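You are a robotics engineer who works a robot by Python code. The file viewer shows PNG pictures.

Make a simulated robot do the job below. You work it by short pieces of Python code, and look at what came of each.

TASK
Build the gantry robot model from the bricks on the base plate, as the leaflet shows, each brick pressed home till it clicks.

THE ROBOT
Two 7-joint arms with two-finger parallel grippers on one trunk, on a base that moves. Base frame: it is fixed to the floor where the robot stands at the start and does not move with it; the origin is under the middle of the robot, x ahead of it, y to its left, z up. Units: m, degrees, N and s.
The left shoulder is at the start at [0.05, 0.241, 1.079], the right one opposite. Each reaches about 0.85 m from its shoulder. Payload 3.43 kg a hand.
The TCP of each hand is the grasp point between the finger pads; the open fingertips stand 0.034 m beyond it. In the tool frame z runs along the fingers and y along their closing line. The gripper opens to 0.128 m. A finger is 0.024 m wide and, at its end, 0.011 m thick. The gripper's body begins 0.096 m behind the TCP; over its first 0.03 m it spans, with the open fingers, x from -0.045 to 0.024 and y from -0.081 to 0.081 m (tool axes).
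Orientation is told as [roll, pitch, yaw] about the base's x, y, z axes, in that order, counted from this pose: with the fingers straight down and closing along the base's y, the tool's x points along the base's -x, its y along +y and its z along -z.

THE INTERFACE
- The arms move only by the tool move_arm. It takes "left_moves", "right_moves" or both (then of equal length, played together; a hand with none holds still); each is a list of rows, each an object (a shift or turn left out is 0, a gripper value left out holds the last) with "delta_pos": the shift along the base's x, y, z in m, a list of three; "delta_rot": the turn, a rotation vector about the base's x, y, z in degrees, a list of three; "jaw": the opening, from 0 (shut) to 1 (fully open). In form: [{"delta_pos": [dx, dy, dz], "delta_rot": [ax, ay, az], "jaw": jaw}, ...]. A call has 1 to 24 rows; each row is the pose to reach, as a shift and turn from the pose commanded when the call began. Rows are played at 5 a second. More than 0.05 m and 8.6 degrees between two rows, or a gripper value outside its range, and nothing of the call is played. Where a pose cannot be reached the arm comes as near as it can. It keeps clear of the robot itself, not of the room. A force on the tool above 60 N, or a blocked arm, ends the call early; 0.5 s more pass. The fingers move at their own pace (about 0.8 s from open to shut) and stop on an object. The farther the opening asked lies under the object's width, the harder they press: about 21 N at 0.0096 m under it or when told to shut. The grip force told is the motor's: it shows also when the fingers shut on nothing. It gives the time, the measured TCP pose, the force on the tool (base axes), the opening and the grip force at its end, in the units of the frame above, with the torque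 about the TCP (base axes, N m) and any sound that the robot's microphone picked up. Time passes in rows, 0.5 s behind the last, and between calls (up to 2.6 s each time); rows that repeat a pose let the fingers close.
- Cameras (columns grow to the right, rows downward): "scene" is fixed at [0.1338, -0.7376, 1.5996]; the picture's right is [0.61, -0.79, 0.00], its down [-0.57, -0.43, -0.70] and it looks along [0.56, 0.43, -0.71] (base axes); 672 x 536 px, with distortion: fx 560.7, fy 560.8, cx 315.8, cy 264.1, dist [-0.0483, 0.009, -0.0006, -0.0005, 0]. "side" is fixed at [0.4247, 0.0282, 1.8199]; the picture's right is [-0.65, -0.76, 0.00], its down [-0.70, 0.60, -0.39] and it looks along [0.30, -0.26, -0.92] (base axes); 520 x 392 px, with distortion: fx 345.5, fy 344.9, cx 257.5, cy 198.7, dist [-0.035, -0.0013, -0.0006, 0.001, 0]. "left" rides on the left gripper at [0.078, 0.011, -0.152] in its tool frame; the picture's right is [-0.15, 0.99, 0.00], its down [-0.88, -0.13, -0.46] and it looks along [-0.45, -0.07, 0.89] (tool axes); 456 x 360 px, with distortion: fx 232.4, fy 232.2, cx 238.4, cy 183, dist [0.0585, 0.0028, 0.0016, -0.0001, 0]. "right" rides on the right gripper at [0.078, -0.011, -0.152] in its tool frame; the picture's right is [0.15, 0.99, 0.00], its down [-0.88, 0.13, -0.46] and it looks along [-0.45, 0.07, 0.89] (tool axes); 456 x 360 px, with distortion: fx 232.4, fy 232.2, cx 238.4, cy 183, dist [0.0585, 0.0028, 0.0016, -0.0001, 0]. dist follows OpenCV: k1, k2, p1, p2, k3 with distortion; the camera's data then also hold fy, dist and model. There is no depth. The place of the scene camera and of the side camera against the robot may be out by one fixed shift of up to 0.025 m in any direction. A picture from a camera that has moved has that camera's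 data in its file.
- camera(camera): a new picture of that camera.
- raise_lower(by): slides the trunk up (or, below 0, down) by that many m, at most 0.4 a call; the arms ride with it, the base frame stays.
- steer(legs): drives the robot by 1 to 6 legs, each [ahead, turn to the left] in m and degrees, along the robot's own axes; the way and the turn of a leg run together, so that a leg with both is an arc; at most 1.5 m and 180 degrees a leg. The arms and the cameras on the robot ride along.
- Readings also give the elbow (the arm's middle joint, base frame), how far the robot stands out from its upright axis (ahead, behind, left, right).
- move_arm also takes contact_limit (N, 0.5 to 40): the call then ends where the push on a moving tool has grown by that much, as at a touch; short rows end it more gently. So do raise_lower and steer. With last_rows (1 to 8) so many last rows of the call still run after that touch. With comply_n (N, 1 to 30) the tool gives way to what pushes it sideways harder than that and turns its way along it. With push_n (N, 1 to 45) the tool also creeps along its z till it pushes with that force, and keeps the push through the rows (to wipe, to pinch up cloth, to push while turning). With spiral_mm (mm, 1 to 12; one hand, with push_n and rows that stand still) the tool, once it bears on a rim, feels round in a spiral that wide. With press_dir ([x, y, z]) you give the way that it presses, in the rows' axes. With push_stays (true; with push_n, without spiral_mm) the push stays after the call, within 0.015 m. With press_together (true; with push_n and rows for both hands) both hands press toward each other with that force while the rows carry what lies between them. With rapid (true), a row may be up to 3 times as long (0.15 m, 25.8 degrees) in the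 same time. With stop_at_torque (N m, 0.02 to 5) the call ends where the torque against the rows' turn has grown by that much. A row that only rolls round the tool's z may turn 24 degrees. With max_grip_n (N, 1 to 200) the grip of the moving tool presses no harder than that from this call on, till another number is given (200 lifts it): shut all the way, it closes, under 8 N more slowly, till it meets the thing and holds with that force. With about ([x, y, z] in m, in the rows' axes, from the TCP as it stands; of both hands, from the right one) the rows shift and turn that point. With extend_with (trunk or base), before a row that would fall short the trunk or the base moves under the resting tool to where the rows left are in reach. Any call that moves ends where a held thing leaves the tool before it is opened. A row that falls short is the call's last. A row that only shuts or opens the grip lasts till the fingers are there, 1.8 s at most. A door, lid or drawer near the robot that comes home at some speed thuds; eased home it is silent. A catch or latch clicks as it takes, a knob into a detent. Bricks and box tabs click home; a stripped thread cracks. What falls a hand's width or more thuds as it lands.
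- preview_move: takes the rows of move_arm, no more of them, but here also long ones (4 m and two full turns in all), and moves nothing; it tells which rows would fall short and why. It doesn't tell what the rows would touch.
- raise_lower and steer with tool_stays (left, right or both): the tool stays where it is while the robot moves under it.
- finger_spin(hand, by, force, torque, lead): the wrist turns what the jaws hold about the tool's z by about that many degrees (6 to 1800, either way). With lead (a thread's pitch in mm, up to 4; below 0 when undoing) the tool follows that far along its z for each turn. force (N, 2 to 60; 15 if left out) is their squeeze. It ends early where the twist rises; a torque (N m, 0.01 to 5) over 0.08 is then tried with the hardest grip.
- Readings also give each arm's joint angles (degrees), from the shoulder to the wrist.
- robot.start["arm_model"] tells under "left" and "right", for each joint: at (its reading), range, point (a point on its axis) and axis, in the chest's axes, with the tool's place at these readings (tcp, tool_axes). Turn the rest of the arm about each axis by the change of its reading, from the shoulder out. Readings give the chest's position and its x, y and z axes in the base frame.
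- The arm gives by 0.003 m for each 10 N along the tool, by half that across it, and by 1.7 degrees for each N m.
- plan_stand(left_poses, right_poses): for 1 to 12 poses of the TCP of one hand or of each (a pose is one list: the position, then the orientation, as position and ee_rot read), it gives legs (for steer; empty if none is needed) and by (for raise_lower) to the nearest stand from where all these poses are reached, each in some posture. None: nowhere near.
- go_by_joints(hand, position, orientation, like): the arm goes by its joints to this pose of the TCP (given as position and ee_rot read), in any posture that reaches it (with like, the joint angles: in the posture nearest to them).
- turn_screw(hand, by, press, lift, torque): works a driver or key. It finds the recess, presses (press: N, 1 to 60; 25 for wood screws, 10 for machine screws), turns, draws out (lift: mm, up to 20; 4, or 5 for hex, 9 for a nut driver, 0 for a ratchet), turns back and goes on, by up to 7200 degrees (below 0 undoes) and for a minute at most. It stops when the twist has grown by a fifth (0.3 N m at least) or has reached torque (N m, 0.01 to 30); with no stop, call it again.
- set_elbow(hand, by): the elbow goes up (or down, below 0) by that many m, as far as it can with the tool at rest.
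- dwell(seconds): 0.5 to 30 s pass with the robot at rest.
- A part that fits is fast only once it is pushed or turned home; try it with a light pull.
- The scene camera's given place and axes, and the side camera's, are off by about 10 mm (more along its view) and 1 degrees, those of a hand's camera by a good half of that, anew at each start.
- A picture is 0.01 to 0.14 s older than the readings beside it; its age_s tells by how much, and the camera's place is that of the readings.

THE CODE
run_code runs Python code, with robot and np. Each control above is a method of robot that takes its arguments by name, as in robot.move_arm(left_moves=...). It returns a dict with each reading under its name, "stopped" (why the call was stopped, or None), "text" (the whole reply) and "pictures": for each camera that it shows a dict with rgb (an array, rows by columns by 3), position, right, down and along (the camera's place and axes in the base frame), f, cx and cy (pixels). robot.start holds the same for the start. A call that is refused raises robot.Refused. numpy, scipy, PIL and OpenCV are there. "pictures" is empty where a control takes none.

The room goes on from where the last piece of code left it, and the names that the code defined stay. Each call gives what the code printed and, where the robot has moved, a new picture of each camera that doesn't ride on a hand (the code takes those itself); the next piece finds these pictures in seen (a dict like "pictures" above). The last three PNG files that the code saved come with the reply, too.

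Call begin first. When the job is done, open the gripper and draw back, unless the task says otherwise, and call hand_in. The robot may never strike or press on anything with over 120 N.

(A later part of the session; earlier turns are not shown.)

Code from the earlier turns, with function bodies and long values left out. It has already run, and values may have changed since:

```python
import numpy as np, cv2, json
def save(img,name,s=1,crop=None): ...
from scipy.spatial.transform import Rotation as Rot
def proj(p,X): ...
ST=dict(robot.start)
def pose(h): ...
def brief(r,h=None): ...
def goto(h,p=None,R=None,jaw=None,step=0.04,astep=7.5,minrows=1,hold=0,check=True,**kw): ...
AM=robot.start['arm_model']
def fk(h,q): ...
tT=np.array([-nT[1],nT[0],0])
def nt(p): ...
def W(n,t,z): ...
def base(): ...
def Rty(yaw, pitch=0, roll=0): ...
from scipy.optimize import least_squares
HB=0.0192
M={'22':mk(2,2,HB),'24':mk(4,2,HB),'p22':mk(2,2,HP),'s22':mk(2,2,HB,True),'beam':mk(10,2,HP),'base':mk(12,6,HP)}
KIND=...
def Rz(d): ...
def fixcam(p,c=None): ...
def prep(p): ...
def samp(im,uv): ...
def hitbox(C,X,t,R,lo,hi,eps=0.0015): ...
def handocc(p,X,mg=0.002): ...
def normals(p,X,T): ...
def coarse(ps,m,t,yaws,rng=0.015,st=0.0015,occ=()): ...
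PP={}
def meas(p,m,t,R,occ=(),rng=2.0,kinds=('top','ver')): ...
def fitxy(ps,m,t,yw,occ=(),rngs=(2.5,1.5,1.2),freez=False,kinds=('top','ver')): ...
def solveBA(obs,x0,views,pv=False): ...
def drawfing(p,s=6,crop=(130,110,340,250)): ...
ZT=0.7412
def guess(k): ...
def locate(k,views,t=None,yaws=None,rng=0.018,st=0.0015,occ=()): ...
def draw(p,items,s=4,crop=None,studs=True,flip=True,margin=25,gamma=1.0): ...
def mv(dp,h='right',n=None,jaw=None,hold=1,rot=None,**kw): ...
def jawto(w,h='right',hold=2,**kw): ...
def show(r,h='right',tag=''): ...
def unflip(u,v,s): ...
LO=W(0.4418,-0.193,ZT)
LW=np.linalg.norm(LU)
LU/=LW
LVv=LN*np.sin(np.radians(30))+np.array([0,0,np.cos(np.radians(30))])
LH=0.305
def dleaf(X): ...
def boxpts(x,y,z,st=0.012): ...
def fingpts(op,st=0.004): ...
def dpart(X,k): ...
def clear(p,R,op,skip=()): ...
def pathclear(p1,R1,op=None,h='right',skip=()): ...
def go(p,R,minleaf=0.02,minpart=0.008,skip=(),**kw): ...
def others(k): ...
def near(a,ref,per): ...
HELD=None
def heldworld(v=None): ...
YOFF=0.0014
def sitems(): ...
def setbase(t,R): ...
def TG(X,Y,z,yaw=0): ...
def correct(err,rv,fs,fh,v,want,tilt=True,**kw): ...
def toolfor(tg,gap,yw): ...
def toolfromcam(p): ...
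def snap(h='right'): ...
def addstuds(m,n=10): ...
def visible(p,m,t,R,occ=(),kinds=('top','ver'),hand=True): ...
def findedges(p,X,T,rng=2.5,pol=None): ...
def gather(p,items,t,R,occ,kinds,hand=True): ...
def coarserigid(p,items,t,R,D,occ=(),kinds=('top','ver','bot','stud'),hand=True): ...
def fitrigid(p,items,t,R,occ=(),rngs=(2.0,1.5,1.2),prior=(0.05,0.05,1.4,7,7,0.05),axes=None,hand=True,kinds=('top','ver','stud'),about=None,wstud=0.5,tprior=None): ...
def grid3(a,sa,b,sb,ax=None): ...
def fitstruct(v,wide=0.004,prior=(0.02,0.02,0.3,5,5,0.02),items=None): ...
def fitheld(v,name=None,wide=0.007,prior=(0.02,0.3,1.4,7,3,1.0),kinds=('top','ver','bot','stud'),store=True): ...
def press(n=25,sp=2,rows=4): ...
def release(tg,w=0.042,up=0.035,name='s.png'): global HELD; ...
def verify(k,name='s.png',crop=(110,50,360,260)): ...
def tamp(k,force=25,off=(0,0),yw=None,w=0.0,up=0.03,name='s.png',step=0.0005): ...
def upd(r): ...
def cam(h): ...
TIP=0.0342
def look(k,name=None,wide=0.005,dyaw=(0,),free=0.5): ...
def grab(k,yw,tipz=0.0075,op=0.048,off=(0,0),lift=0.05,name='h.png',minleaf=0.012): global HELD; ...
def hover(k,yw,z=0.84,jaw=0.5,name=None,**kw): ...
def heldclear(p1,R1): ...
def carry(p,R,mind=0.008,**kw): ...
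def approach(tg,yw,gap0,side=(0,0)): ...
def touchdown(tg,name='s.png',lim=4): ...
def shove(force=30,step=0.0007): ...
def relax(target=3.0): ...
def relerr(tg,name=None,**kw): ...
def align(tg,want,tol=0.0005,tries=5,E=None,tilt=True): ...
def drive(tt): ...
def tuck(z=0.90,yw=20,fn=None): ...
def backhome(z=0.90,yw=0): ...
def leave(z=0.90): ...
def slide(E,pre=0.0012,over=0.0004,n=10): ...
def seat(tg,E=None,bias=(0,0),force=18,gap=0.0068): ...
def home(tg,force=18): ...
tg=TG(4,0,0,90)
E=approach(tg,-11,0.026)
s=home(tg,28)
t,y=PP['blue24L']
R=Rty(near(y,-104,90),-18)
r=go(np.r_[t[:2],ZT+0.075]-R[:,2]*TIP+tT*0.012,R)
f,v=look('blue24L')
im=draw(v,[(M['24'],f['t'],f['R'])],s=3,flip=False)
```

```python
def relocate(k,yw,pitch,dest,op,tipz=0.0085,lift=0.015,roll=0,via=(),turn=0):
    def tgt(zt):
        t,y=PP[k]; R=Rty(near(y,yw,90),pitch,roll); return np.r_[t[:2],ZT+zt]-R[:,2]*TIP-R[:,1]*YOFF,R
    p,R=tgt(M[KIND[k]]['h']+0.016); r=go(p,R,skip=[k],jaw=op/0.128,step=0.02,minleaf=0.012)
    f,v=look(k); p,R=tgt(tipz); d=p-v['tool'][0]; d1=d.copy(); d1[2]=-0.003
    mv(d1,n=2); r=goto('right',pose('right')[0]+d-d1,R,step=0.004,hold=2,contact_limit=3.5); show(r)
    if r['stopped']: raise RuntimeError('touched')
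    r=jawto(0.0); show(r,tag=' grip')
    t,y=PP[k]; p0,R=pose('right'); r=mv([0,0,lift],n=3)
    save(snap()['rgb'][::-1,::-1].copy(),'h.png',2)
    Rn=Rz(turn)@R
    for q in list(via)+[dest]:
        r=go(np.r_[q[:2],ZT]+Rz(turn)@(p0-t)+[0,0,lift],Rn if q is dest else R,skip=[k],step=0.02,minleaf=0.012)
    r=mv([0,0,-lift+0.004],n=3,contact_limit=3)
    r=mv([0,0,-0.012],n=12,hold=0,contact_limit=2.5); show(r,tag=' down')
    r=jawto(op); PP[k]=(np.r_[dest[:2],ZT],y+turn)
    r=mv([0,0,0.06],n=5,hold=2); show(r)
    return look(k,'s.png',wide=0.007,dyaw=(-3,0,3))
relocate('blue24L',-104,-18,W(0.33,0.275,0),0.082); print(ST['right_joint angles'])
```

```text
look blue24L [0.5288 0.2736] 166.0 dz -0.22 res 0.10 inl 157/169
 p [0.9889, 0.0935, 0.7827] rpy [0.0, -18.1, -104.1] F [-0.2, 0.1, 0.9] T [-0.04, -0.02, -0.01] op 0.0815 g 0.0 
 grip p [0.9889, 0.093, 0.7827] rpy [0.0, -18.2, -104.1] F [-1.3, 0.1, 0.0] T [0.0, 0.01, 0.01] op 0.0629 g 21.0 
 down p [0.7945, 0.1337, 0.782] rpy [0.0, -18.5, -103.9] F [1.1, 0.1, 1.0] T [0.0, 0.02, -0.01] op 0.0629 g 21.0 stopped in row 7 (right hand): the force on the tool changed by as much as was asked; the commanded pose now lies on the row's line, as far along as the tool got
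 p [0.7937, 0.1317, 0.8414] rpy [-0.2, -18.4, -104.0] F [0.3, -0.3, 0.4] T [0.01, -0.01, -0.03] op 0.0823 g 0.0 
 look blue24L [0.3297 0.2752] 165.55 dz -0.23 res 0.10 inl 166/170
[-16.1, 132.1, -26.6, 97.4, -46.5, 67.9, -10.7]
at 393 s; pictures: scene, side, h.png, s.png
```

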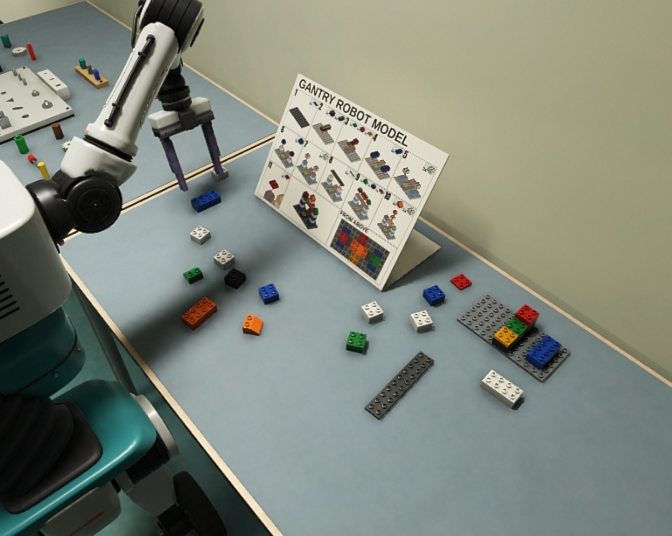

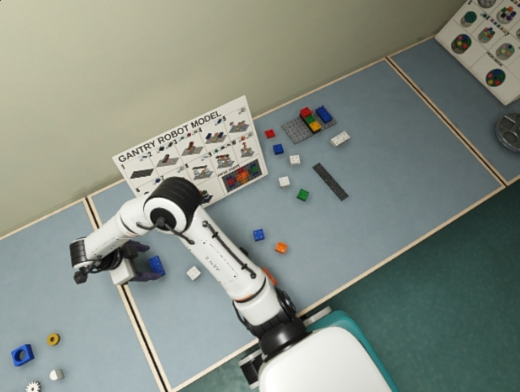

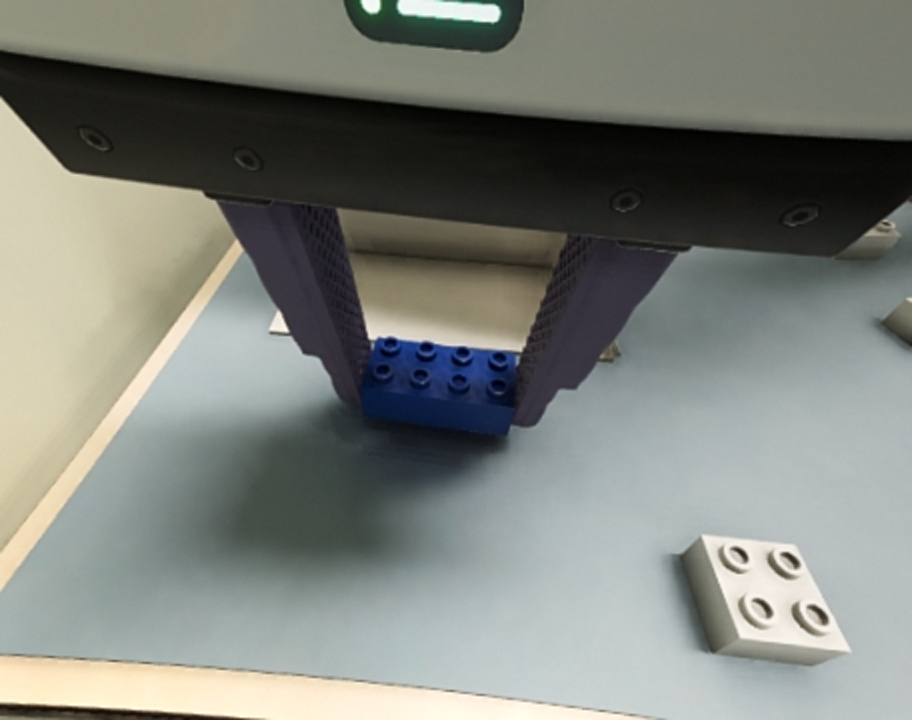

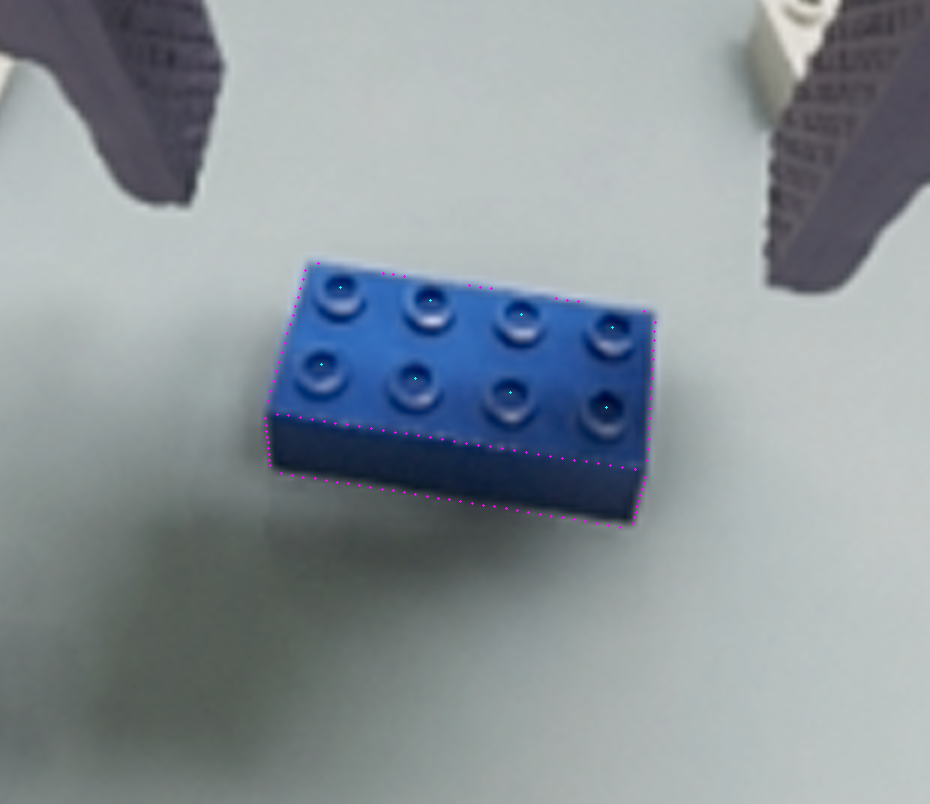

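```python
def ik(p,R,q0,h='right',w=None):
    rg=np.array(AM[h]['range']); q0=np.array(q0,float)
    def f(q):
        a,Ra,_=fk(h,q); return np.r_[(a-p)*1000,Rot.from_matrix(Ra@R.T).as_rotvec(degrees=True)*5,(q[0]-q0[0])*0.05,(q-q0)*0.002]
    s=least_squares(f,np.clip(q0,rg[:,0]+1,rg[:,1]-1),bounds=(rg[:,0],rg[:,1])); return s.x,np.linalg.norm(s.fun[:6])
def reset(z=0.98,yw=20):
    n,t,h=base(); p=W(0.16,t+0.42,z); R=Rty(yw)
    (carry if HELD else go)(p,R)
    q,e=ik(p,R,[105,70,-95,100,-80,100,-110]); print(' like',np.round(q),e)
    r=upd(robot.go_by_joints(hand='right',position=p.tolist(),orientation=[0,0,yw],like=q.tolist())); brief(r,'right')
go(W(0.30,0.28,0.92),-60)
reset()
go(W(0.30,0.28,0.88),-14,jaw=0.5); hover('blue24L',-14); f=grab('blue24L',-14,tipz=0.009,lift=0.06)
```

```text
like [105.  67. -80.  98. -80. 112. -88.] 3.534395577369323e-05
t=402.9 stop=None 
 right: p=[0.658, 0.3109, 0.9802] rpy=[-0.1, 0.0, 19.9] F=[-0.3, 0.2, -0.5] T=[-0.01, 0.01, 0.01] op=0.0823 g=0.1 q=[104.7, 67.1, -79.8, 98.6, -80.3, 112.4, -87.6] el=[0.7501, 0.0481, 1.1013]
 q [92.4, 109.4, -87.8, 111.0, -88.8, 94.3, -85.7] elbow [ 0.316 -0.023] 1.0522
 look blue24L [0.3271 0.2762] 165.74 dz 0.34 res 0.13 inl 189/190
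 clearance {'leaf': np.float64(0.0998), 'part': ('whiteA', np.float64(0.0568)), 'wall': np.float64(0.3039)}
 look blue24L [0.3267 0.277 ] 165.69 dz 0.36 res 0.12 inl 187/190
 look blue24L [0.3254 0.2744] 165.58 dz 0.25 res 0.13 inl 190/190
 touch p [0.7902, 0.1229, 0.7771] rpy [-0.1, -0.1, -14.3] F [0.5, -0.2, -0.3] T [-0.01, -0.03, -0.01] op 0.048 g 0.0 stopped in row 8 (right hand): the force on the tool changed by as much as was asked; the commanded pose now lies on the row's line, as far along as the tool got
 look blue24L [0.3264 0.2758] 165.74 dz 0.16 res 0.14 inl 175/180
 grip p [0.7894, 0.1216, 0.7859] rpy [-0.1, -0.1, -14.3] F [0.0, -0.5, -0.3] T [-0.01, 0.0, 0.0] op 0.0307 g 21.2 
 lift p [0.7891, 0.1217, 0.846] rpy [-0.1, -0.1, -14.3] F [0.7, 0.1, -0.4] T [-0.03, -0.01, -0.03] op 0.0307 g 21.2 
 held mm [-0.17  1.33 43.65] rpy [   0.     -0.01 -179.67] res 0.20 inl 151/158 sig [0.26 0.17 0.59 0.14 0.32 0.36]
 held mm [-0.5   1.35 44.74] rpy [   0.      0.01 -179.72] res 0.13 inl 153/159 sig [0.37 0.17 1.03 0.14 0.32 0.35]
at 415 s; pictures: scene, side, h.png
```

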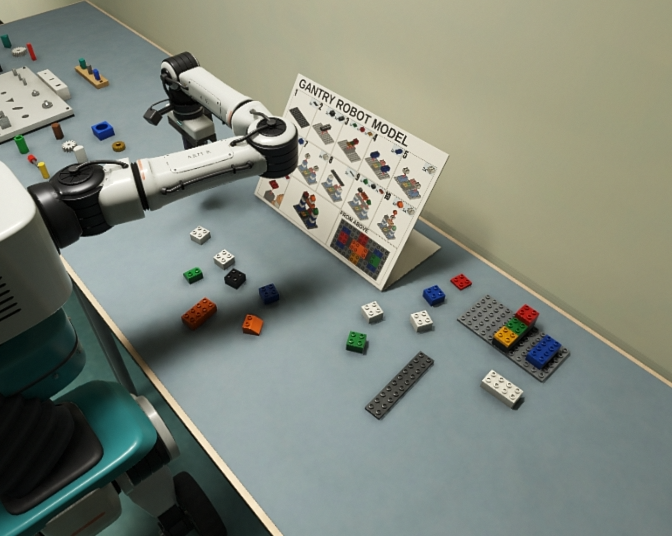

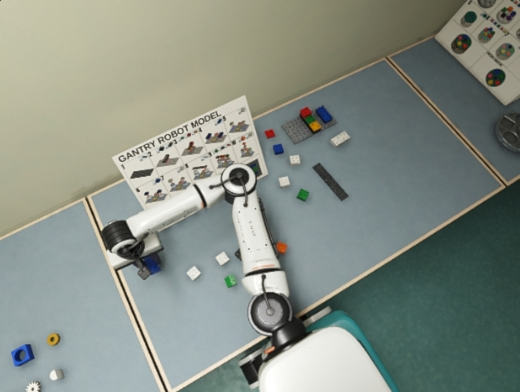

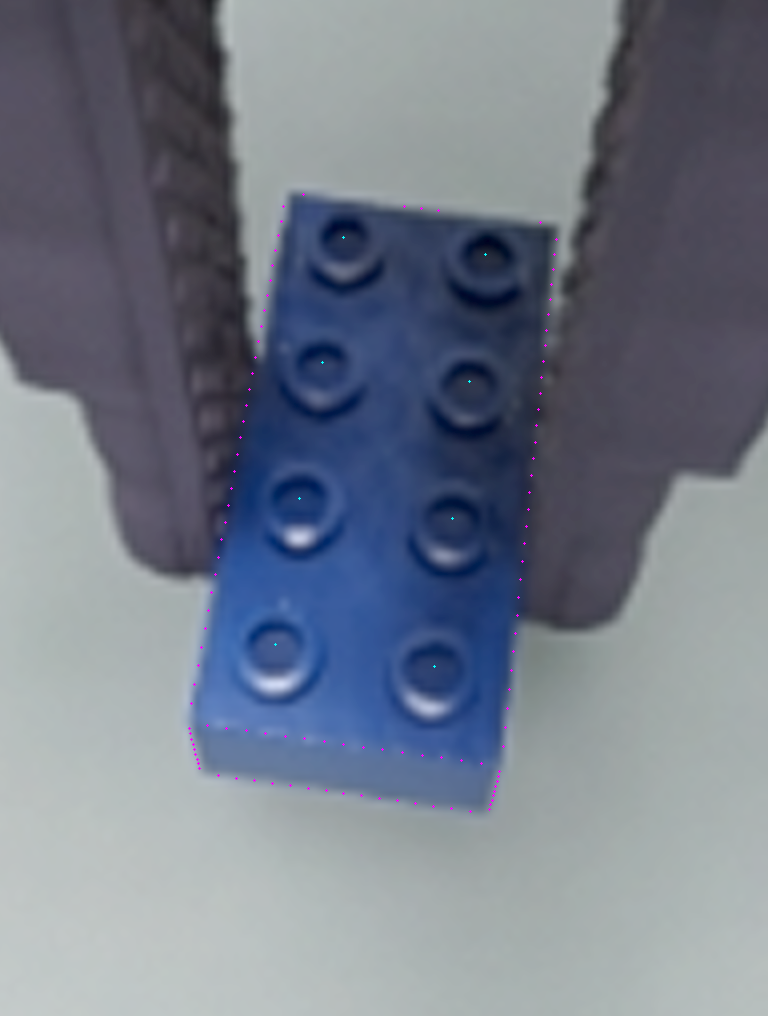

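```python
HELD['t'][2]=0.0428
backhome()
tg=TG(-4,0,0,90)
carry(W(0.50,-0.385,0.88),-11)
E=approach(tg,-11,0.026); s=seat(tg,E,force=27); print(s)
if s==['heard: click']: v=release(tg,w=0.040,up=0.055)
```

```text
base [-0.226 -0.482 89.9  ]
 q [87.8, 116.0, -91.5, 65.2, -87.7, 87.1, -141.9]
 err [ 0.23  2.39 26.75] rot [-0.09  0.2   0.49] | held [ 0.3  1.3 43. ] 0.16 141/157 | struct [ 0.5462 -0.4361] -100.5 dz 1.1 0.16 634/718
 err [-1.49 -0.74 18.79] rot [-0.11  0.13  0.12] | held [ 0.2  1.2 43.1] 0.17 150/157 | struct [ 0.5471 -0.4369] -100.5 dz 1.6 0.15 603/686
 err [-1.23  0.06 20.6 ] rot [-0.07  0.14  0.1 ] | held [ 0.1  1.2 43.1] 0.20 145/157 | struct [ 0.5469 -0.4355] -100.5 dz 1.2 0.16 615/705
 err [-1.17  0.04 20.54] rot [-0.08  0.14  0.13] | held [ 0.2  1.2 43.1] 0.20 144/157 | struct [ 0.5469 -0.4354] -100.5 dz 1.2 0.16 607/704
 err [-0.98 -0.12  8.1 ] rot [-0.07  0.1   0.12] | held [ 0.1  1.1 43.1] 0.21 147/156 | struct [ 0.5467 -0.4357] -100.7 dz 1.9 0.15 624/694
 err [ 0.49 -0.09  7.16] rot [-0.03  0.12  0.15] | held [ 0.1  1.1 43.2] 0.21 147/156 | struct [ 0.5466 -0.4363] -100.7 dz 0.9 0.17 618/699
 down p [0.8776, -0.5565, 0.7953] rpy [0.1, -0.2, -10.7] F [1.0, 0.4, -0.7] T [0.06, 0.0, 0.0] op 0.0307 g 21.0 stopped in row 9 (right hand): the force on the tool changed by as much as was asked; the commanded pose now lies on the row's line, as far along as the tool got
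 err [ 0.03 -0.26  4.08] rot [-0.04  0.15  0.12] | held [ 0.1  1.2 43.2] 0.21 148/157 | struct [ 0.5465 -0.4366] -100.5 dz 0.2 0.15 617/698
 not in yet
 slide p [0.8778, -0.5563, 0.7953] rpy [-0.1, -0.1, -10.6] F [-1.7, -0.9, 1.9] T [-0.03, 0.03, -0.03] op 0.0307 g 21.5 
 err [ 0.05 -0.26  4.07] rot [-0.08 -0.03  0.05] | held [ 0.1  1.1 43.2] 0.21 147/156 | struct [ 0.5464 -0.4363] -100.5 dz 1.9 0.15 620/698
 down p [0.8777, -0.5564, 0.7952] rpy [0.0, -0.1, -10.6] F [-0.6, -0.6, 2.2] T [-0.02, 0.02, -0.01] op 0.0307 g 21.4 stopped in row 4 (right hand): the force on the tool changed by as much as was asked; the commanded pose now lies on the row's line, as far along as the tool got
 err [ 0.02 -0.28  4.04] rot [-0.02  0.03  0.08] | held [ 0.1  1.1 43.2] 0.20 150/156 | struct [ 0.5464 -0.4363] -100.5 dz 1.9 0.15 621/698
 not in yet
 slide p [0.8779, -0.5563, 0.7952] rpy [-0.1, -0.1, -10.6] F [-1.4, -2.0, 4.9] T [-0.01, 0.1, 0.02] op 0.0307 g 20.9 
 err [ 0.04 -0.27  4.03] rot [-0.07 -0.02  0.03] | held [ 0.1  1.1 43.2] 0.22 146/156 | struct [ 0.5464 -0.4363] -100.5 dz 1.9 0.15 620/698
 down p [0.8789, -0.5571, 0.7944] rpy [-0.1, 0.2, -10.7] F [-2.4, 0.9, 2.4] T [-0.02, 0.12, -0.04] op 0.0307 g 21.0 stopped in row 4 (right hand): the force on the tool changed by as much as was asked; the commanded pose now lies on the row's line, as far along as the tool got
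 err [0.18 0.02 3.74] rot [-0.45  0.09 -0.08] | held [ 0.1  1.1 43.1] 0.23 146/156 | struct [ 0.5466 -0.4365] -100.6 dz -0.3 0.15 580/655
   ###  445.6 heard: click
 shove p [0.8795, -0.5575, 0.7875] rpy [0.1, -0.2, -10.6] F [-1.5, -0.4, 21.4] T [-0.05, 0.06, 0.01] op 0.0307 g 20.7 heard: click
  relax [-2.7, 0.6, 8.1] 0.7875
  relax [-1.1, -0.6, 2.7] 0.7875
 err [-0.21  0.85 -3.15] rot [0.05 0.19 0.17] | held [-0.6  1.3 42.3] 0.30 125/158 | struct [ 0.5474 -0.4373] -100.7 dz 0.9 0.16 609/692
['heard: click']
 open p [0.8801, -0.5578, 0.7871] rpy [0.1, -0.1, -10.6] F [0.2, 0.8, 0.1] T [-0.03, -0.01, -0.02] op 0.0398 g 0.0 
 up p [0.8806, -0.5567, 0.8409] rpy [0.1, -0.1, -10.6] F [0.0, -0.2, -0.5] T [0.0, -0.02, -0.03] op 0.0398 g 0.0 
 struct [ 0.548  -0.4366] yaw -100.68 dz 0.76 tilt -0.10 -0.17 res 0.14 inl 879/979 sig [0.13 0.12 0.27 0.14 0.17 0.09]
 seat blue24L dx dy dz [ 0.08 -0.03  0.01] rot [ 0.01 -0.   -0.02] res 0.14 inl 186/190
at 450 s; pictures: scene, side, s.png
```

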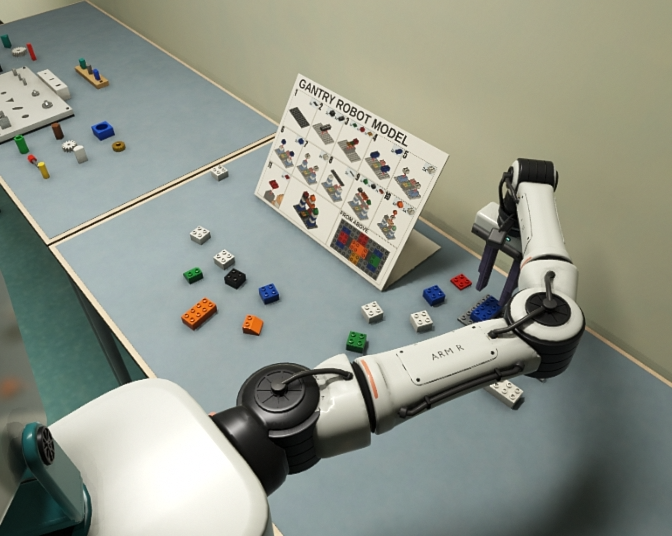

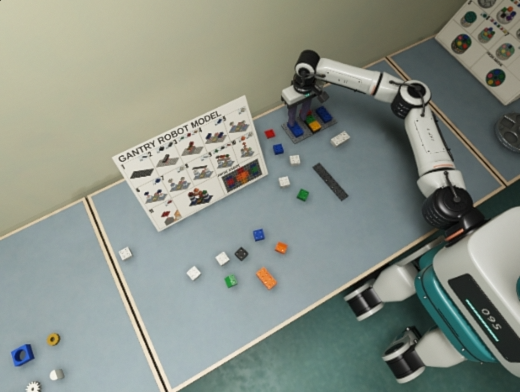

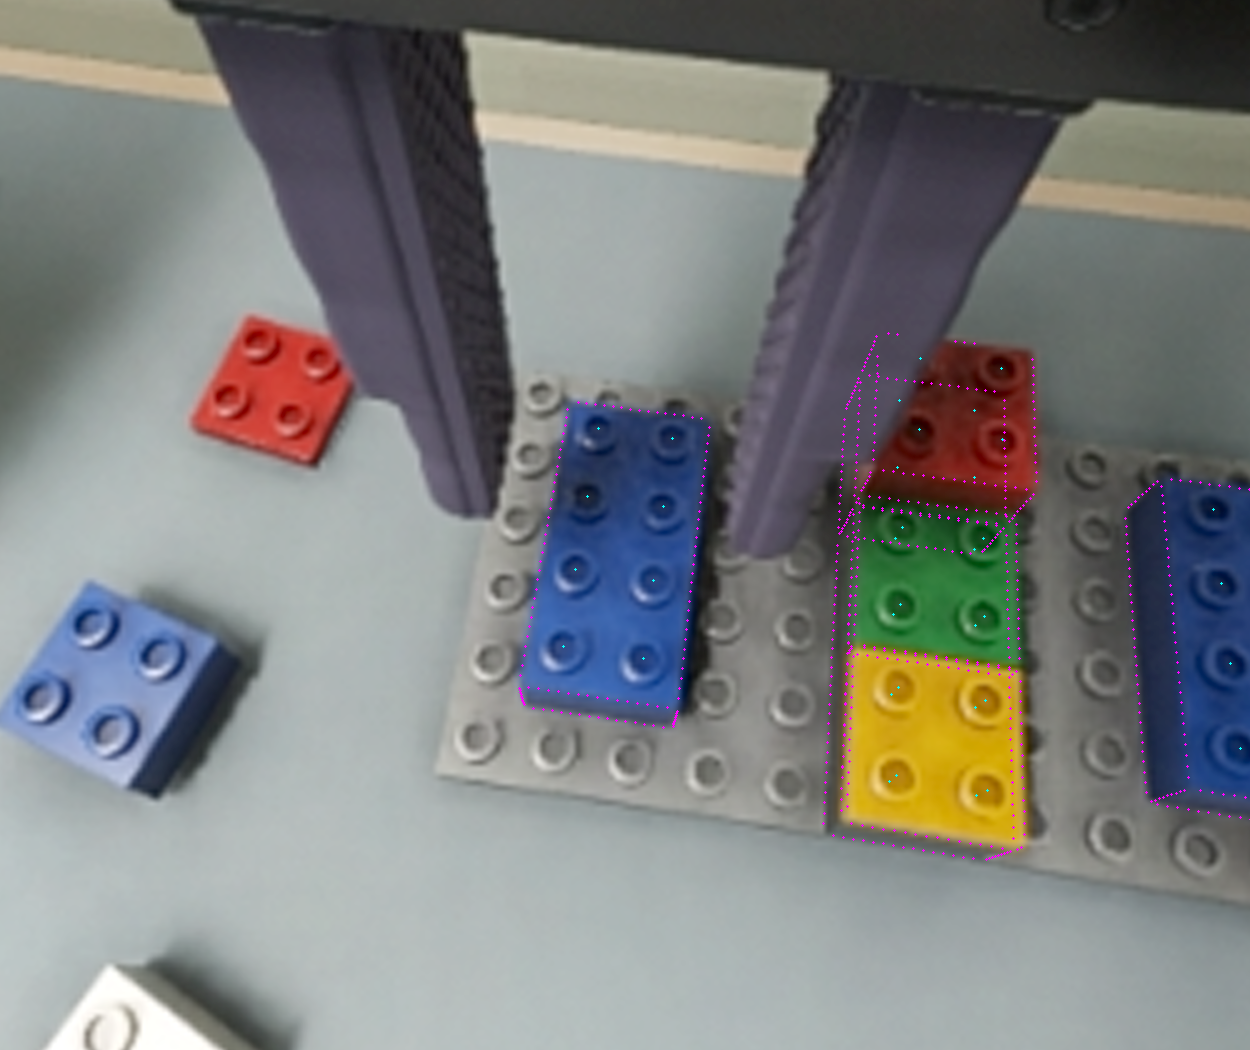

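```python
def seat(tg,E=None,bias=(0,0),force=18,gap=0.0072):
    E=align(tg,np.r_[bias,gap],E=E,tol=0.0006,tries=3); E=touchdown(tg)
    for i in range(4):
        if np.linalg.norm(E[0][:2])<0.00055 and E[0][2]<0.0044: break
        print(' not in yet'); slide(E); E=relerr(tg); E=touchdown(tg)
    else: print('NOT ENGAGED'); return None
    return home(tg,force)
_grab=grab
def grab(k,yw,tipz=0.0075,**kw):
    f=_grab(k,yw,tipz=tipz,**kw); HELD['t'][2]=0.0336+(tipz+0.0004 if tipz>0.003 else 0); return f
go(W(0.45,-0.36,0.87),-30,jaw=0.5)
hover('whiteE',-34,z=0.84); f=grab('whiteE',-34,lift=0.07)
tg=TG(4,0,HB)
carry(W(0.46,-0.42,0.88),-11); carry(W(0.52,-0.50,0.88),-11)
E=approach(tg,-11,0.026); s=seat(tg,E); print(s)
if s==['heard: click']: v=release(tg,w=0.040,up=0.045)
```

```text
q [82.5, 119.4, -84.6, 94.7, -86.2, 88.8, -91.7] elbow [ 0.296 -0.567] 1.0804
 look whiteE [ 0.4379 -0.3023] 55.68 dz 0.63 res 0.17 inl 117/118
 clearance {'leaf': np.float64(0.0516), 'part': ('blueB', np.float64(0.0251)), 'wall': np.float64(0.1696)}
 look whiteE [ 0.4382 -0.302 ] 56.05 dz 0.49 res 0.15 inl 117/118
 look whiteE [ 0.4381 -0.3009] 56.08 dz 0.79 res 0.14 inl 117/118
 touch p [0.7843, -0.4658, 0.7761] rpy [-0.2, 0.3, -34.2] F [0.1, 0.0, 1.3] T [-0.02, 0.0, 0.01] op 0.0477 g 0.0 stopped in row 7 (right hand): the force on the tool changed by as much as was asked; the commanded pose now lies on the row's line, as far along as the tool got
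 look whiteE [ 0.4382 -0.3007] 55.84 dz 0.71 res 0.11 inl 118/118
 grip p [0.7861, -0.4671, 0.783] rpy [-0.2, 0.3, -33.6] F [0.6, 0.6, -0.4] T [-0.02, -0.03, 0.01] op 0.0307 g 20.9 
 lift p [0.785, -0.4673, 0.8541] rpy [-0.2, 0.3, -33.6] F [0.1, -0.4, -0.6] T [-0.02, -0.01, 0.01] op 0.0307 g 21.1 
 held mm [-0.01  1.29 41.62] rpy [-0.37 -0.   89.97] res 0.15 inl 100/102 sig [0.31 0.25 0.63 0.14 0.32 0.74]
 held mm [ 0.12  1.27 41.28] rpy [-0.38 -0.   89.94] res 0.15 inl 100/102 sig [0.58 0.26 1.36 0.14 0.32 0.74]
 q [83.5, 128.6, -87.7, 62.9, -84.9, 89.7, -156.1]
 err [-0.41  1.36 26.17] rot [-0.16  0.06 -0.3 ] | held [ 0.2  1.3 41.4] 0.14 100/102 | struct [ 0.5474 -0.4367] -100.5 dz 1.2 0.13 725/780
 err [-1.64 -0.16 19.96] rot [-0.26  0.02 -0.33] | held [ 0.1  1.3 41.4] 0.16 100/102 | struct [ 0.5477 -0.4356] -100.6 dz 1.3 0.13 692/754
 err [-0.11 -0.01 18.83] rot [-0.16  0.06  0.12] | held [ 0.1  1.2 41.4] 0.15 100/102 | struct [ 0.5485 -0.4366] -100.7 dz 1.5 0.14 693/752
 err [-0.13  0.11  8.16] rot [-0.23  0.05  0.18] | held [ 0.1  1.2 41.6] 0.15 101/102 | struct [ 0.5474 -0.4368] -100.6 dz 0.5 0.13 694/782
 down p [0.8551, -0.6844, 0.8134] rpy [0.1, 0.5, -10.2] F [-0.5, 0.1, 0.7] T [-0.03, -0.01, 0.04] op 0.0306 g 21.3 stopped in row 12 (right hand): the force on the tool changed by as much as was asked; the commanded pose now lies on the row's line, as far along as the tool got
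 err [0.12 0.12 3.04] rot [-0.19  0.04  0.04] | held [ 0.1  1.2 41.5] 0.15 101/102 | struct [ 0.5471 -0.4366] -100.4 dz 0.7 0.13 694/778
   ###  476.4 heard: click
 shove p [0.8569, -0.6834, 0.8084] rpy [0.1, 0.5, -10.2] F [0.9, -0.8, 4.4] T [-0.09, 0.05, 0.01] op 0.0306 g 21.4 heard: click | stopped in row 18 (right hand): the force on the tool changed by as much as was asked; the commanded pose now lies on the row's line, as far along as the tool got
  relax [0.1, -0.6, 4.8] 0.8084
  relax [1.5, 0.1, 2.4] 0.8084
 err [ 0.09  0.17 -0.22] rot [-0.24  0.03  0.03] | held [ 0.1  1.2 41.4] 0.14 101/102 | struct [ 0.5493 -0.4371] -100.4 dz 1.4 0.12 699/777
['heard: click']
 open p [0.8567, -0.6837, 0.809] rpy [0.1, 0.5, -10.2] F [0.4, -0.1, 0.3] T [-0.02, 0.0, -0.03] op 0.0398 g 0.0 
 up p [0.856, -0.6826, 0.8535] rpy [0.1, 0.5, -10.2] F [0.1, 1.2, 0.9] T [-0.02, 0.02, 0.01] op 0.0398 g 0.2 
 struct [ 0.5481 -0.4368] yaw -100.38 dz 1.02 tilt 0.04 -0.12 res 0.14 inl 905/984 sig [0.16 0.12 0.32 0.14 0.16 0.09]
 seat whiteE dx dy dz [0.08 0.03 0.04] rot [ 0.01  0.   -0.15] res 0.09 inl 116/118
at 481 s; pictures: scene, side, h.png, s.png
```

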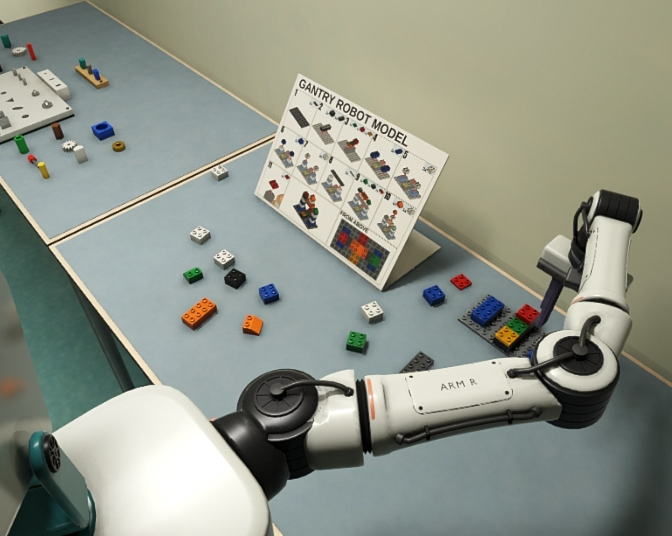

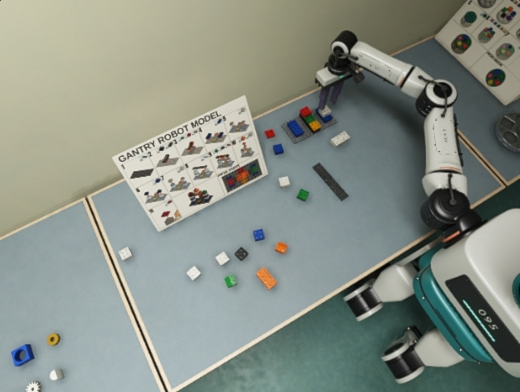

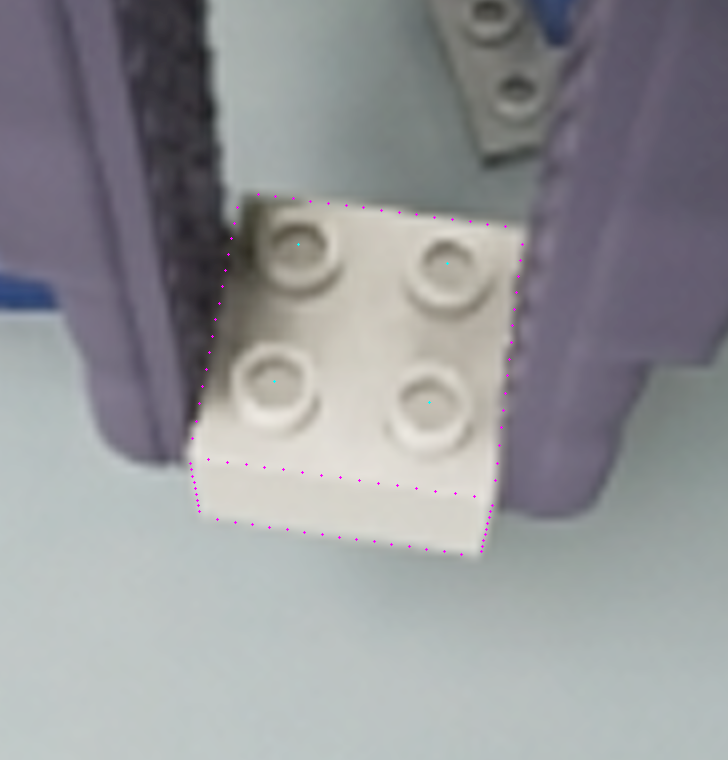

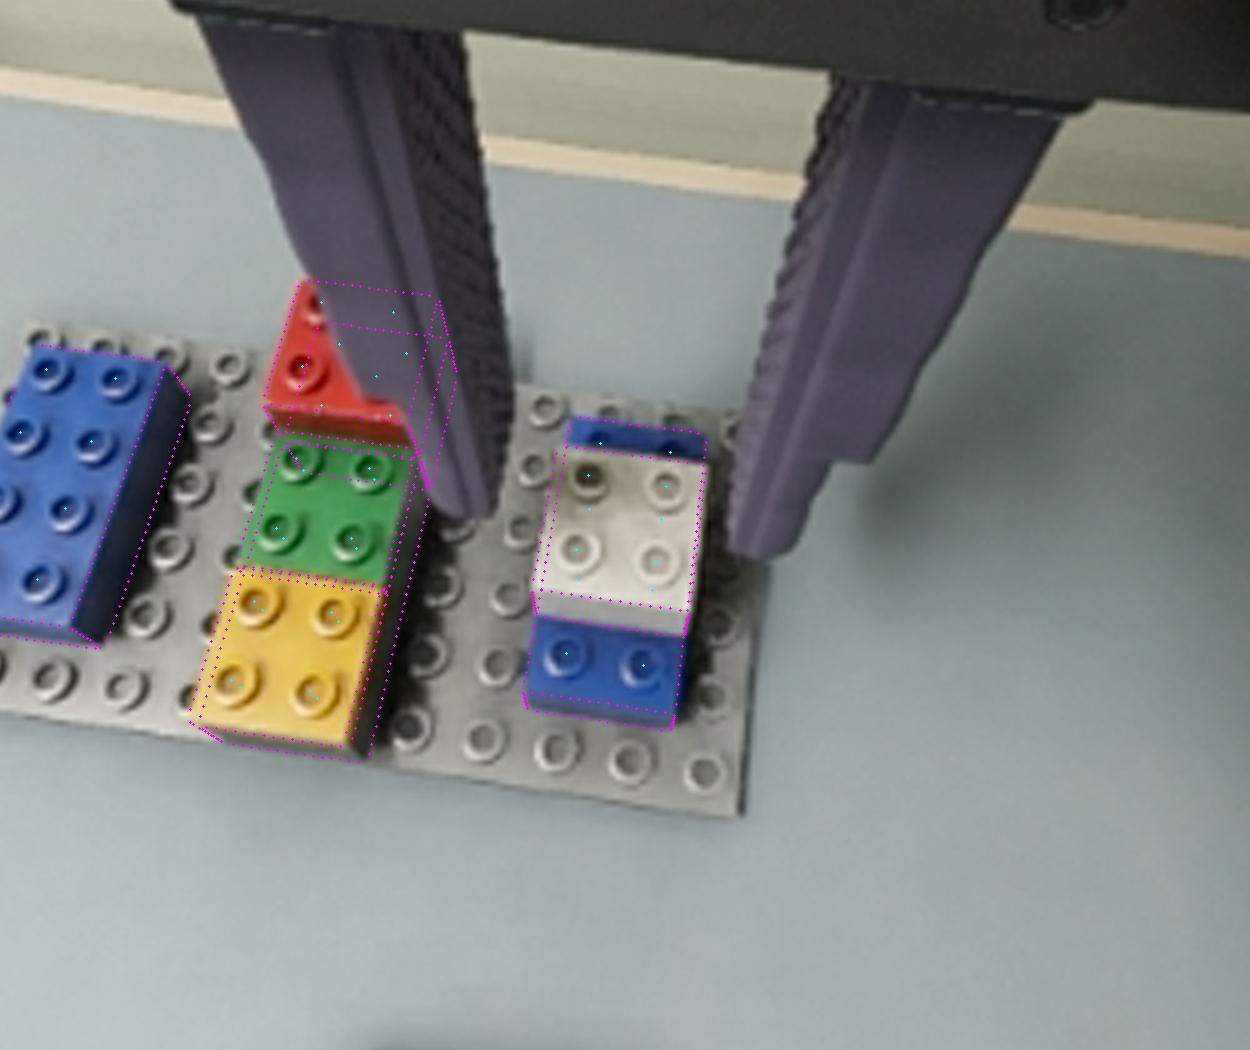

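```python
def put(tg,z=0.88,yw=-11,force=18,up=0.045,gap0=0.026):
    tw=PP['base'][0]+Rz(PP['base'][1])@tg[0]; n,t=nt(tw)
    carry(W(0.44,t,z),yw); carry(W(n-0.01,t,z),yw)
    E=approach(tg,yw,gap0); s=seat(tg,E,force=force); print(s)
    if s==['heard: click']: release(tg,w=0.040,up=up); return True
    return False
go(W(0.45,-0.42,0.88),-15,jaw=0.5); go(W(0.39,-0.27,0.87),-26)
hover('whiteD',-26,z=0.84); f=grab('whiteD',-26,lift=0.07)
put(TG(-4,0,HB))
for k in('redP','blueB'):
    t,y=PP[k]
    for yw,pi in((-20,0),(-115,0),(-115,10),(-115,15),(-115,20),(65,0)):
        R=Rty(near(y,yw,90),pi); print(k,yw,pi,[clear(np.r_[t[:2],ZT+zt]-R[:,2]*TIP,R,0.048,skip=[k]) for zt in(0.004,0.06)])
```

```text
q [71.3, 110.5, -73.4, 100.1, -83.6, 88.2, -84.8] elbow [ 0.312 -0.515] 1.0842
 look whiteD [ 0.3834 -0.2228] 63.41 dz 0.63 res 0.15 inl 113/118
 clearance {'leaf': np.float64(0.038), 'part': ('green22', np.float64(0.0287)), 'wall': np.float64(0.2323)}
 look whiteD [ 0.3815 -0.2231] 63.53 dz 0.45 res 0.12 inl 115/118
 look whiteD [ 0.383  -0.2226] 63.52 dz 0.44 res 0.12 inl 116/118
 touch p [0.7471, -0.3765, 0.7764] rpy [0.0, -0.2, -26.1] F [-0.1, -0.2, 0.7] T [0.04, -0.01, 0.0] op 0.0476 g 0.1 stopped in row 9 (right hand): the force on the tool changed by as much as was asked; the commanded pose now lies on the row's line, as far along as the tool got
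 look whiteD [ 0.3818 -0.2228] 63.57 dz 0.89 res 0.16 inl 118/118
 grip p [0.7471, -0.3792, 0.7836] rpy [-0.6, 0.0, -26.1] F [0.3, 0.4, 0.3] T [0.02, -0.03, -0.01] op 0.0306 g 21.2 
 lift p [0.7474, -0.3792, 0.8533] rpy [-0.6, 0.0, -26.1] F [0.3, -0.3, -0.3] T [0.02, 0.03, 0.01] op 0.0306 g 21.4 
 held mm [ 0.25  1.23 41.77] rpy [-0.   -0.   89.99] res 0.14 inl 100/102 sig [0.31 0.26 0.64 0.14 0.32 0.74]
 held mm [ 0.12  1.24 42.08] rpy [ 0.   -0.   90.01] res 0.13 inl 100/102 sig [0.61 0.27 1.44 0.14 0.32 0.74]
 q [73.3, 116.9, -82.6, 65.5, -79.9, 85.9, -142.2]
 err [-0.36  0.3  26.18] rot [0.13 0.39 0.05] | held [ 0.4  1.2 41.6] 0.12 101/102 | struct [ 0.5496 -0.4372] -100.4 dz 1.2 0.16 794/864
 err [-0.83 -0.55 20.44] rot [0.05 0.38 0.06] | held [ 0.4  1.2 41.6] 0.13 101/102 | struct [ 0.5494 -0.4363] -100.3 dz 0.7 0.14 767/844
 err [ 0.71 -0.43 20.46] rot [0.05 0.37 0.08] | held [ 0.4  1.2 41.6] 0.13 101/102 | struct [ 0.5481 -0.4366] -100.4 dz 1.5 0.16 745/838
 err [-1.34  0.48  7.35] rot [0.07 0.4  0.06] | held [ 0.4  1.2 41.6] 0.13 100/102 | struct [ 0.5491 -0.4373] -100.4 dz 1.5 0.16 766/864
 err [-0.24  0.49  7.25] rot [-0.02  0.39  0.03] | held [ 0.4  1.2 41.7] 0.12 100/102 | struct [ 0.5497 -0.4364] -100.4 dz 0.3 0.16 752/855
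 down p [0.8813, -0.558, 0.8142] rpy [0.3, -0.1, -10.3] F [-0.2, 0.1, 0.5] T [-0.02, 0.01, 0.01] op 0.0306 g 21.4 stopped in row 8 (right hand): the force on the tool changed by as much as was asked; the commanded pose now lies on the row's line, as far along as the tool got
 err [0.44 0.86 4.55] rot [-0.02  0.38  0.16] | held [ 0.4  1.2 41.6] 0.13 101/102 | struct [ 0.5493 -0.4372] -100.3 dz 1.5 0.16 759/867
 not in yet
 slide p [0.8794, -0.5569, 0.8137] rpy [0.3, -0.2, -10.3] F [0.6, -0.3, -0.4] T [0.0, 0.0, 0.05] op 0.0306 g 21.3 
 err [ 0.05 -0.06  3.54] rot [ 0.08  0.32 -0.03] | held [ 0.3  1.2 41.6] 0.13 101/102 | struct [ 0.5486 -0.436 ] -100.1 dz 0.9 0.17 757/866
 down p [0.8794, -0.5569, 0.8137] rpy [0.3, -0.2, -10.3] F [0.2, -0.1, 0.4] T [-0.01, 0.01, 0.04] op 0.0306 g 21.2 stopped in row 3 (right hand): the force on the tool changed by as much as was asked; the commanded pose now lies on the row's line, as far along as the tool got
 err [ 0.07 -0.06  3.55] rot [ 0.06  0.35 -0.04] | held [ 0.3  1.1 41.6] 0.13 101/102 | struct [ 0.5486 -0.436 ] -100.1 dz 0.9 0.17 759/866
   ###  513.0 heard: click
 shove p [0.8795, -0.5576, 0.8091] rpy [0.4, -0.4, -10.3] F [1.1, 0.6, 4.1] T [-0.01, 0.01, -0.03] op 0.0306 g 21.7 heard: click | stopped in row 18 (right hand): the force on the tool changed by as much as was asked; the commanded pose now lies on the row's line, as far along as the tool got
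  relax [-1.4, 0.6, 2.5] 0.8091
 err [0.04 0.07 0.24] rot [0.09 0.36 0.01] | held [ 0.3  1.1 41.6] 0.13 101/102 | struct [ 0.5487 -0.4368] -100.2 dz 2.3 0.16 746/845
['heard: click']
 open p [0.8793, -0.557, 0.8077] rpy [-0.1, 0.0, -10.3] F [0.3, 0.4, -0.2] T [-0.02, 0.02, 0.0] op 0.0397 g 0.0 
 up p [0.8802, -0.5577, 0.8531] rpy [-0.1, 0.0, -10.4] F [-0.2, -0.1, -0.6] T [0.02, -0.01, 0.02] op 0.0397 g 0.1 
 struct [ 0.5481 -0.4372] yaw -100.23 dz -0.14 tilt -0.06 -0.13 res 0.15 inl 983/1078 sig [0.12 0.13 0.29 0.15 0.15 0.08]
 seat whiteD dx dy dz [ 0.07 -0.01  0.05] rot [ 0.01 -0.   -0.08] res 0.13 inl 116/118
redP -20 0 [{'leaf': np.float64(0.0234), 'part': ('base', np.float64(0.0185)), 'wall': np.float64(0.0425)}, {'leaf': np.float64(0.0097), 'part': ('whiteD', np.float64(0.0406)), 'wall': np.float64(0.0425)}]
redP -115 0 [{'leaf': np.float64(0.0003), 'part': ('blueB', np.float64(0.0136)), 'wall': np.float64(0.016)}, {'leaf': np.float64(0.0001), 'part': ('blueB', np.float64(0.0428)), 'wall': np.float64(0.016)}]
redP -115 10 [{'leaf': np.float64(0.0045), 'part': ('blueB', np.float64(0.0143)), 'wall': np.float64(0.0197)}, {'leaf': np.float64(0.01), 'part': ('blueB', np.float64(0.0425)), 'wall': np.float64(0.0197)}]
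redP -115 15 [{'leaf': np.float64(0.0208), 'part': ('blueB', np.float64(0.0147)), 'wall': np.float64(0.0215)}, {'leaf': np.float64(0.0267), 'part': ('blueB', np.float64(0.0416)), 'wall': np.float64(0.0215)}]
redP -115 20 [{'leaf': np.float64(0.0384), 'part': ('blueB', np.float64(0.0151)), 'wall': np.float64(0.0234)}, {'leaf': np.float64(0.0439), 'part': ('blueB', np.float64(0.0408)), 'wall': np.float64(0.0234)}]
redP 65 0 [{'leaf': np.float64(0.037), 'part': ('blueB', np.float64(0.0136)), 'wall': np.float64(0.0127)}, {'leaf': np.float64(0.0423), 'part': ('blueB', np.float64(0.0428)), 'wall': np.float64(0.0127)}]
blueB -20 0 [{'leaf': np.float64(0.0028), 'part': ('base', np.float64(0.0262)), 'wall': np.float64(0.1089)}, {'leaf': np.float64(0.012), 'part': ('whiteD', np.float64(0.052)), 'wall': np.float64(0.1089)}]
blueB -115 0 [{'leaf': np.float64(0.0003), 'part': ('redP', np.float64(0.0207)), 'wall': np.float64(0.0896)}, {'leaf': np.float64(0.0153), 'part': ('redP', np.float64(0.0544)), 'wall': np.float64(0.0896)}]
blueB -115 10 [{'leaf': np.float64(0.009), 'part': ('redP', np.float64(0.0216)), 'wall': np.float64(0.0958)}, {'leaf': np.float64(0.0327), 'part': ('redP', np.float64(0.0537)), 'wall': np.float64(0.0958)}]
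blueB -115 15 [{'leaf': np.float64(0.0265), 'part': ('redP', np.float64(0.0213)), 'wall': np.float64(0.0989)}, {'leaf': np.float64(0.0458), 'part': ('redP', np.float64(0.0528)), 'wall': np.float64(0.0989)}]
blueB -115 20 [{'leaf': np.float64(0.0442), 'part': ('redP', np.float64(0.021)), 'wall': np.float64(0.102)}, {'leaf': np.float64(0.0611), 'part': ('redP', np.float64(0.0519)), 'wall': np.float64(0.102)}]
blueB 65 0 [{'leaf': np.float64(0.0386), 'part': ('redP', np.float64(0.0207)), 'wall': np.float64(0.0839)}, {'leaf': np.float64(0.0473), 'part': ('redP', np.float64(0.0544)), 'wall': np.float64(0.0839)}]
at 516 s; pictures: scene, side, h.png, s.png
```

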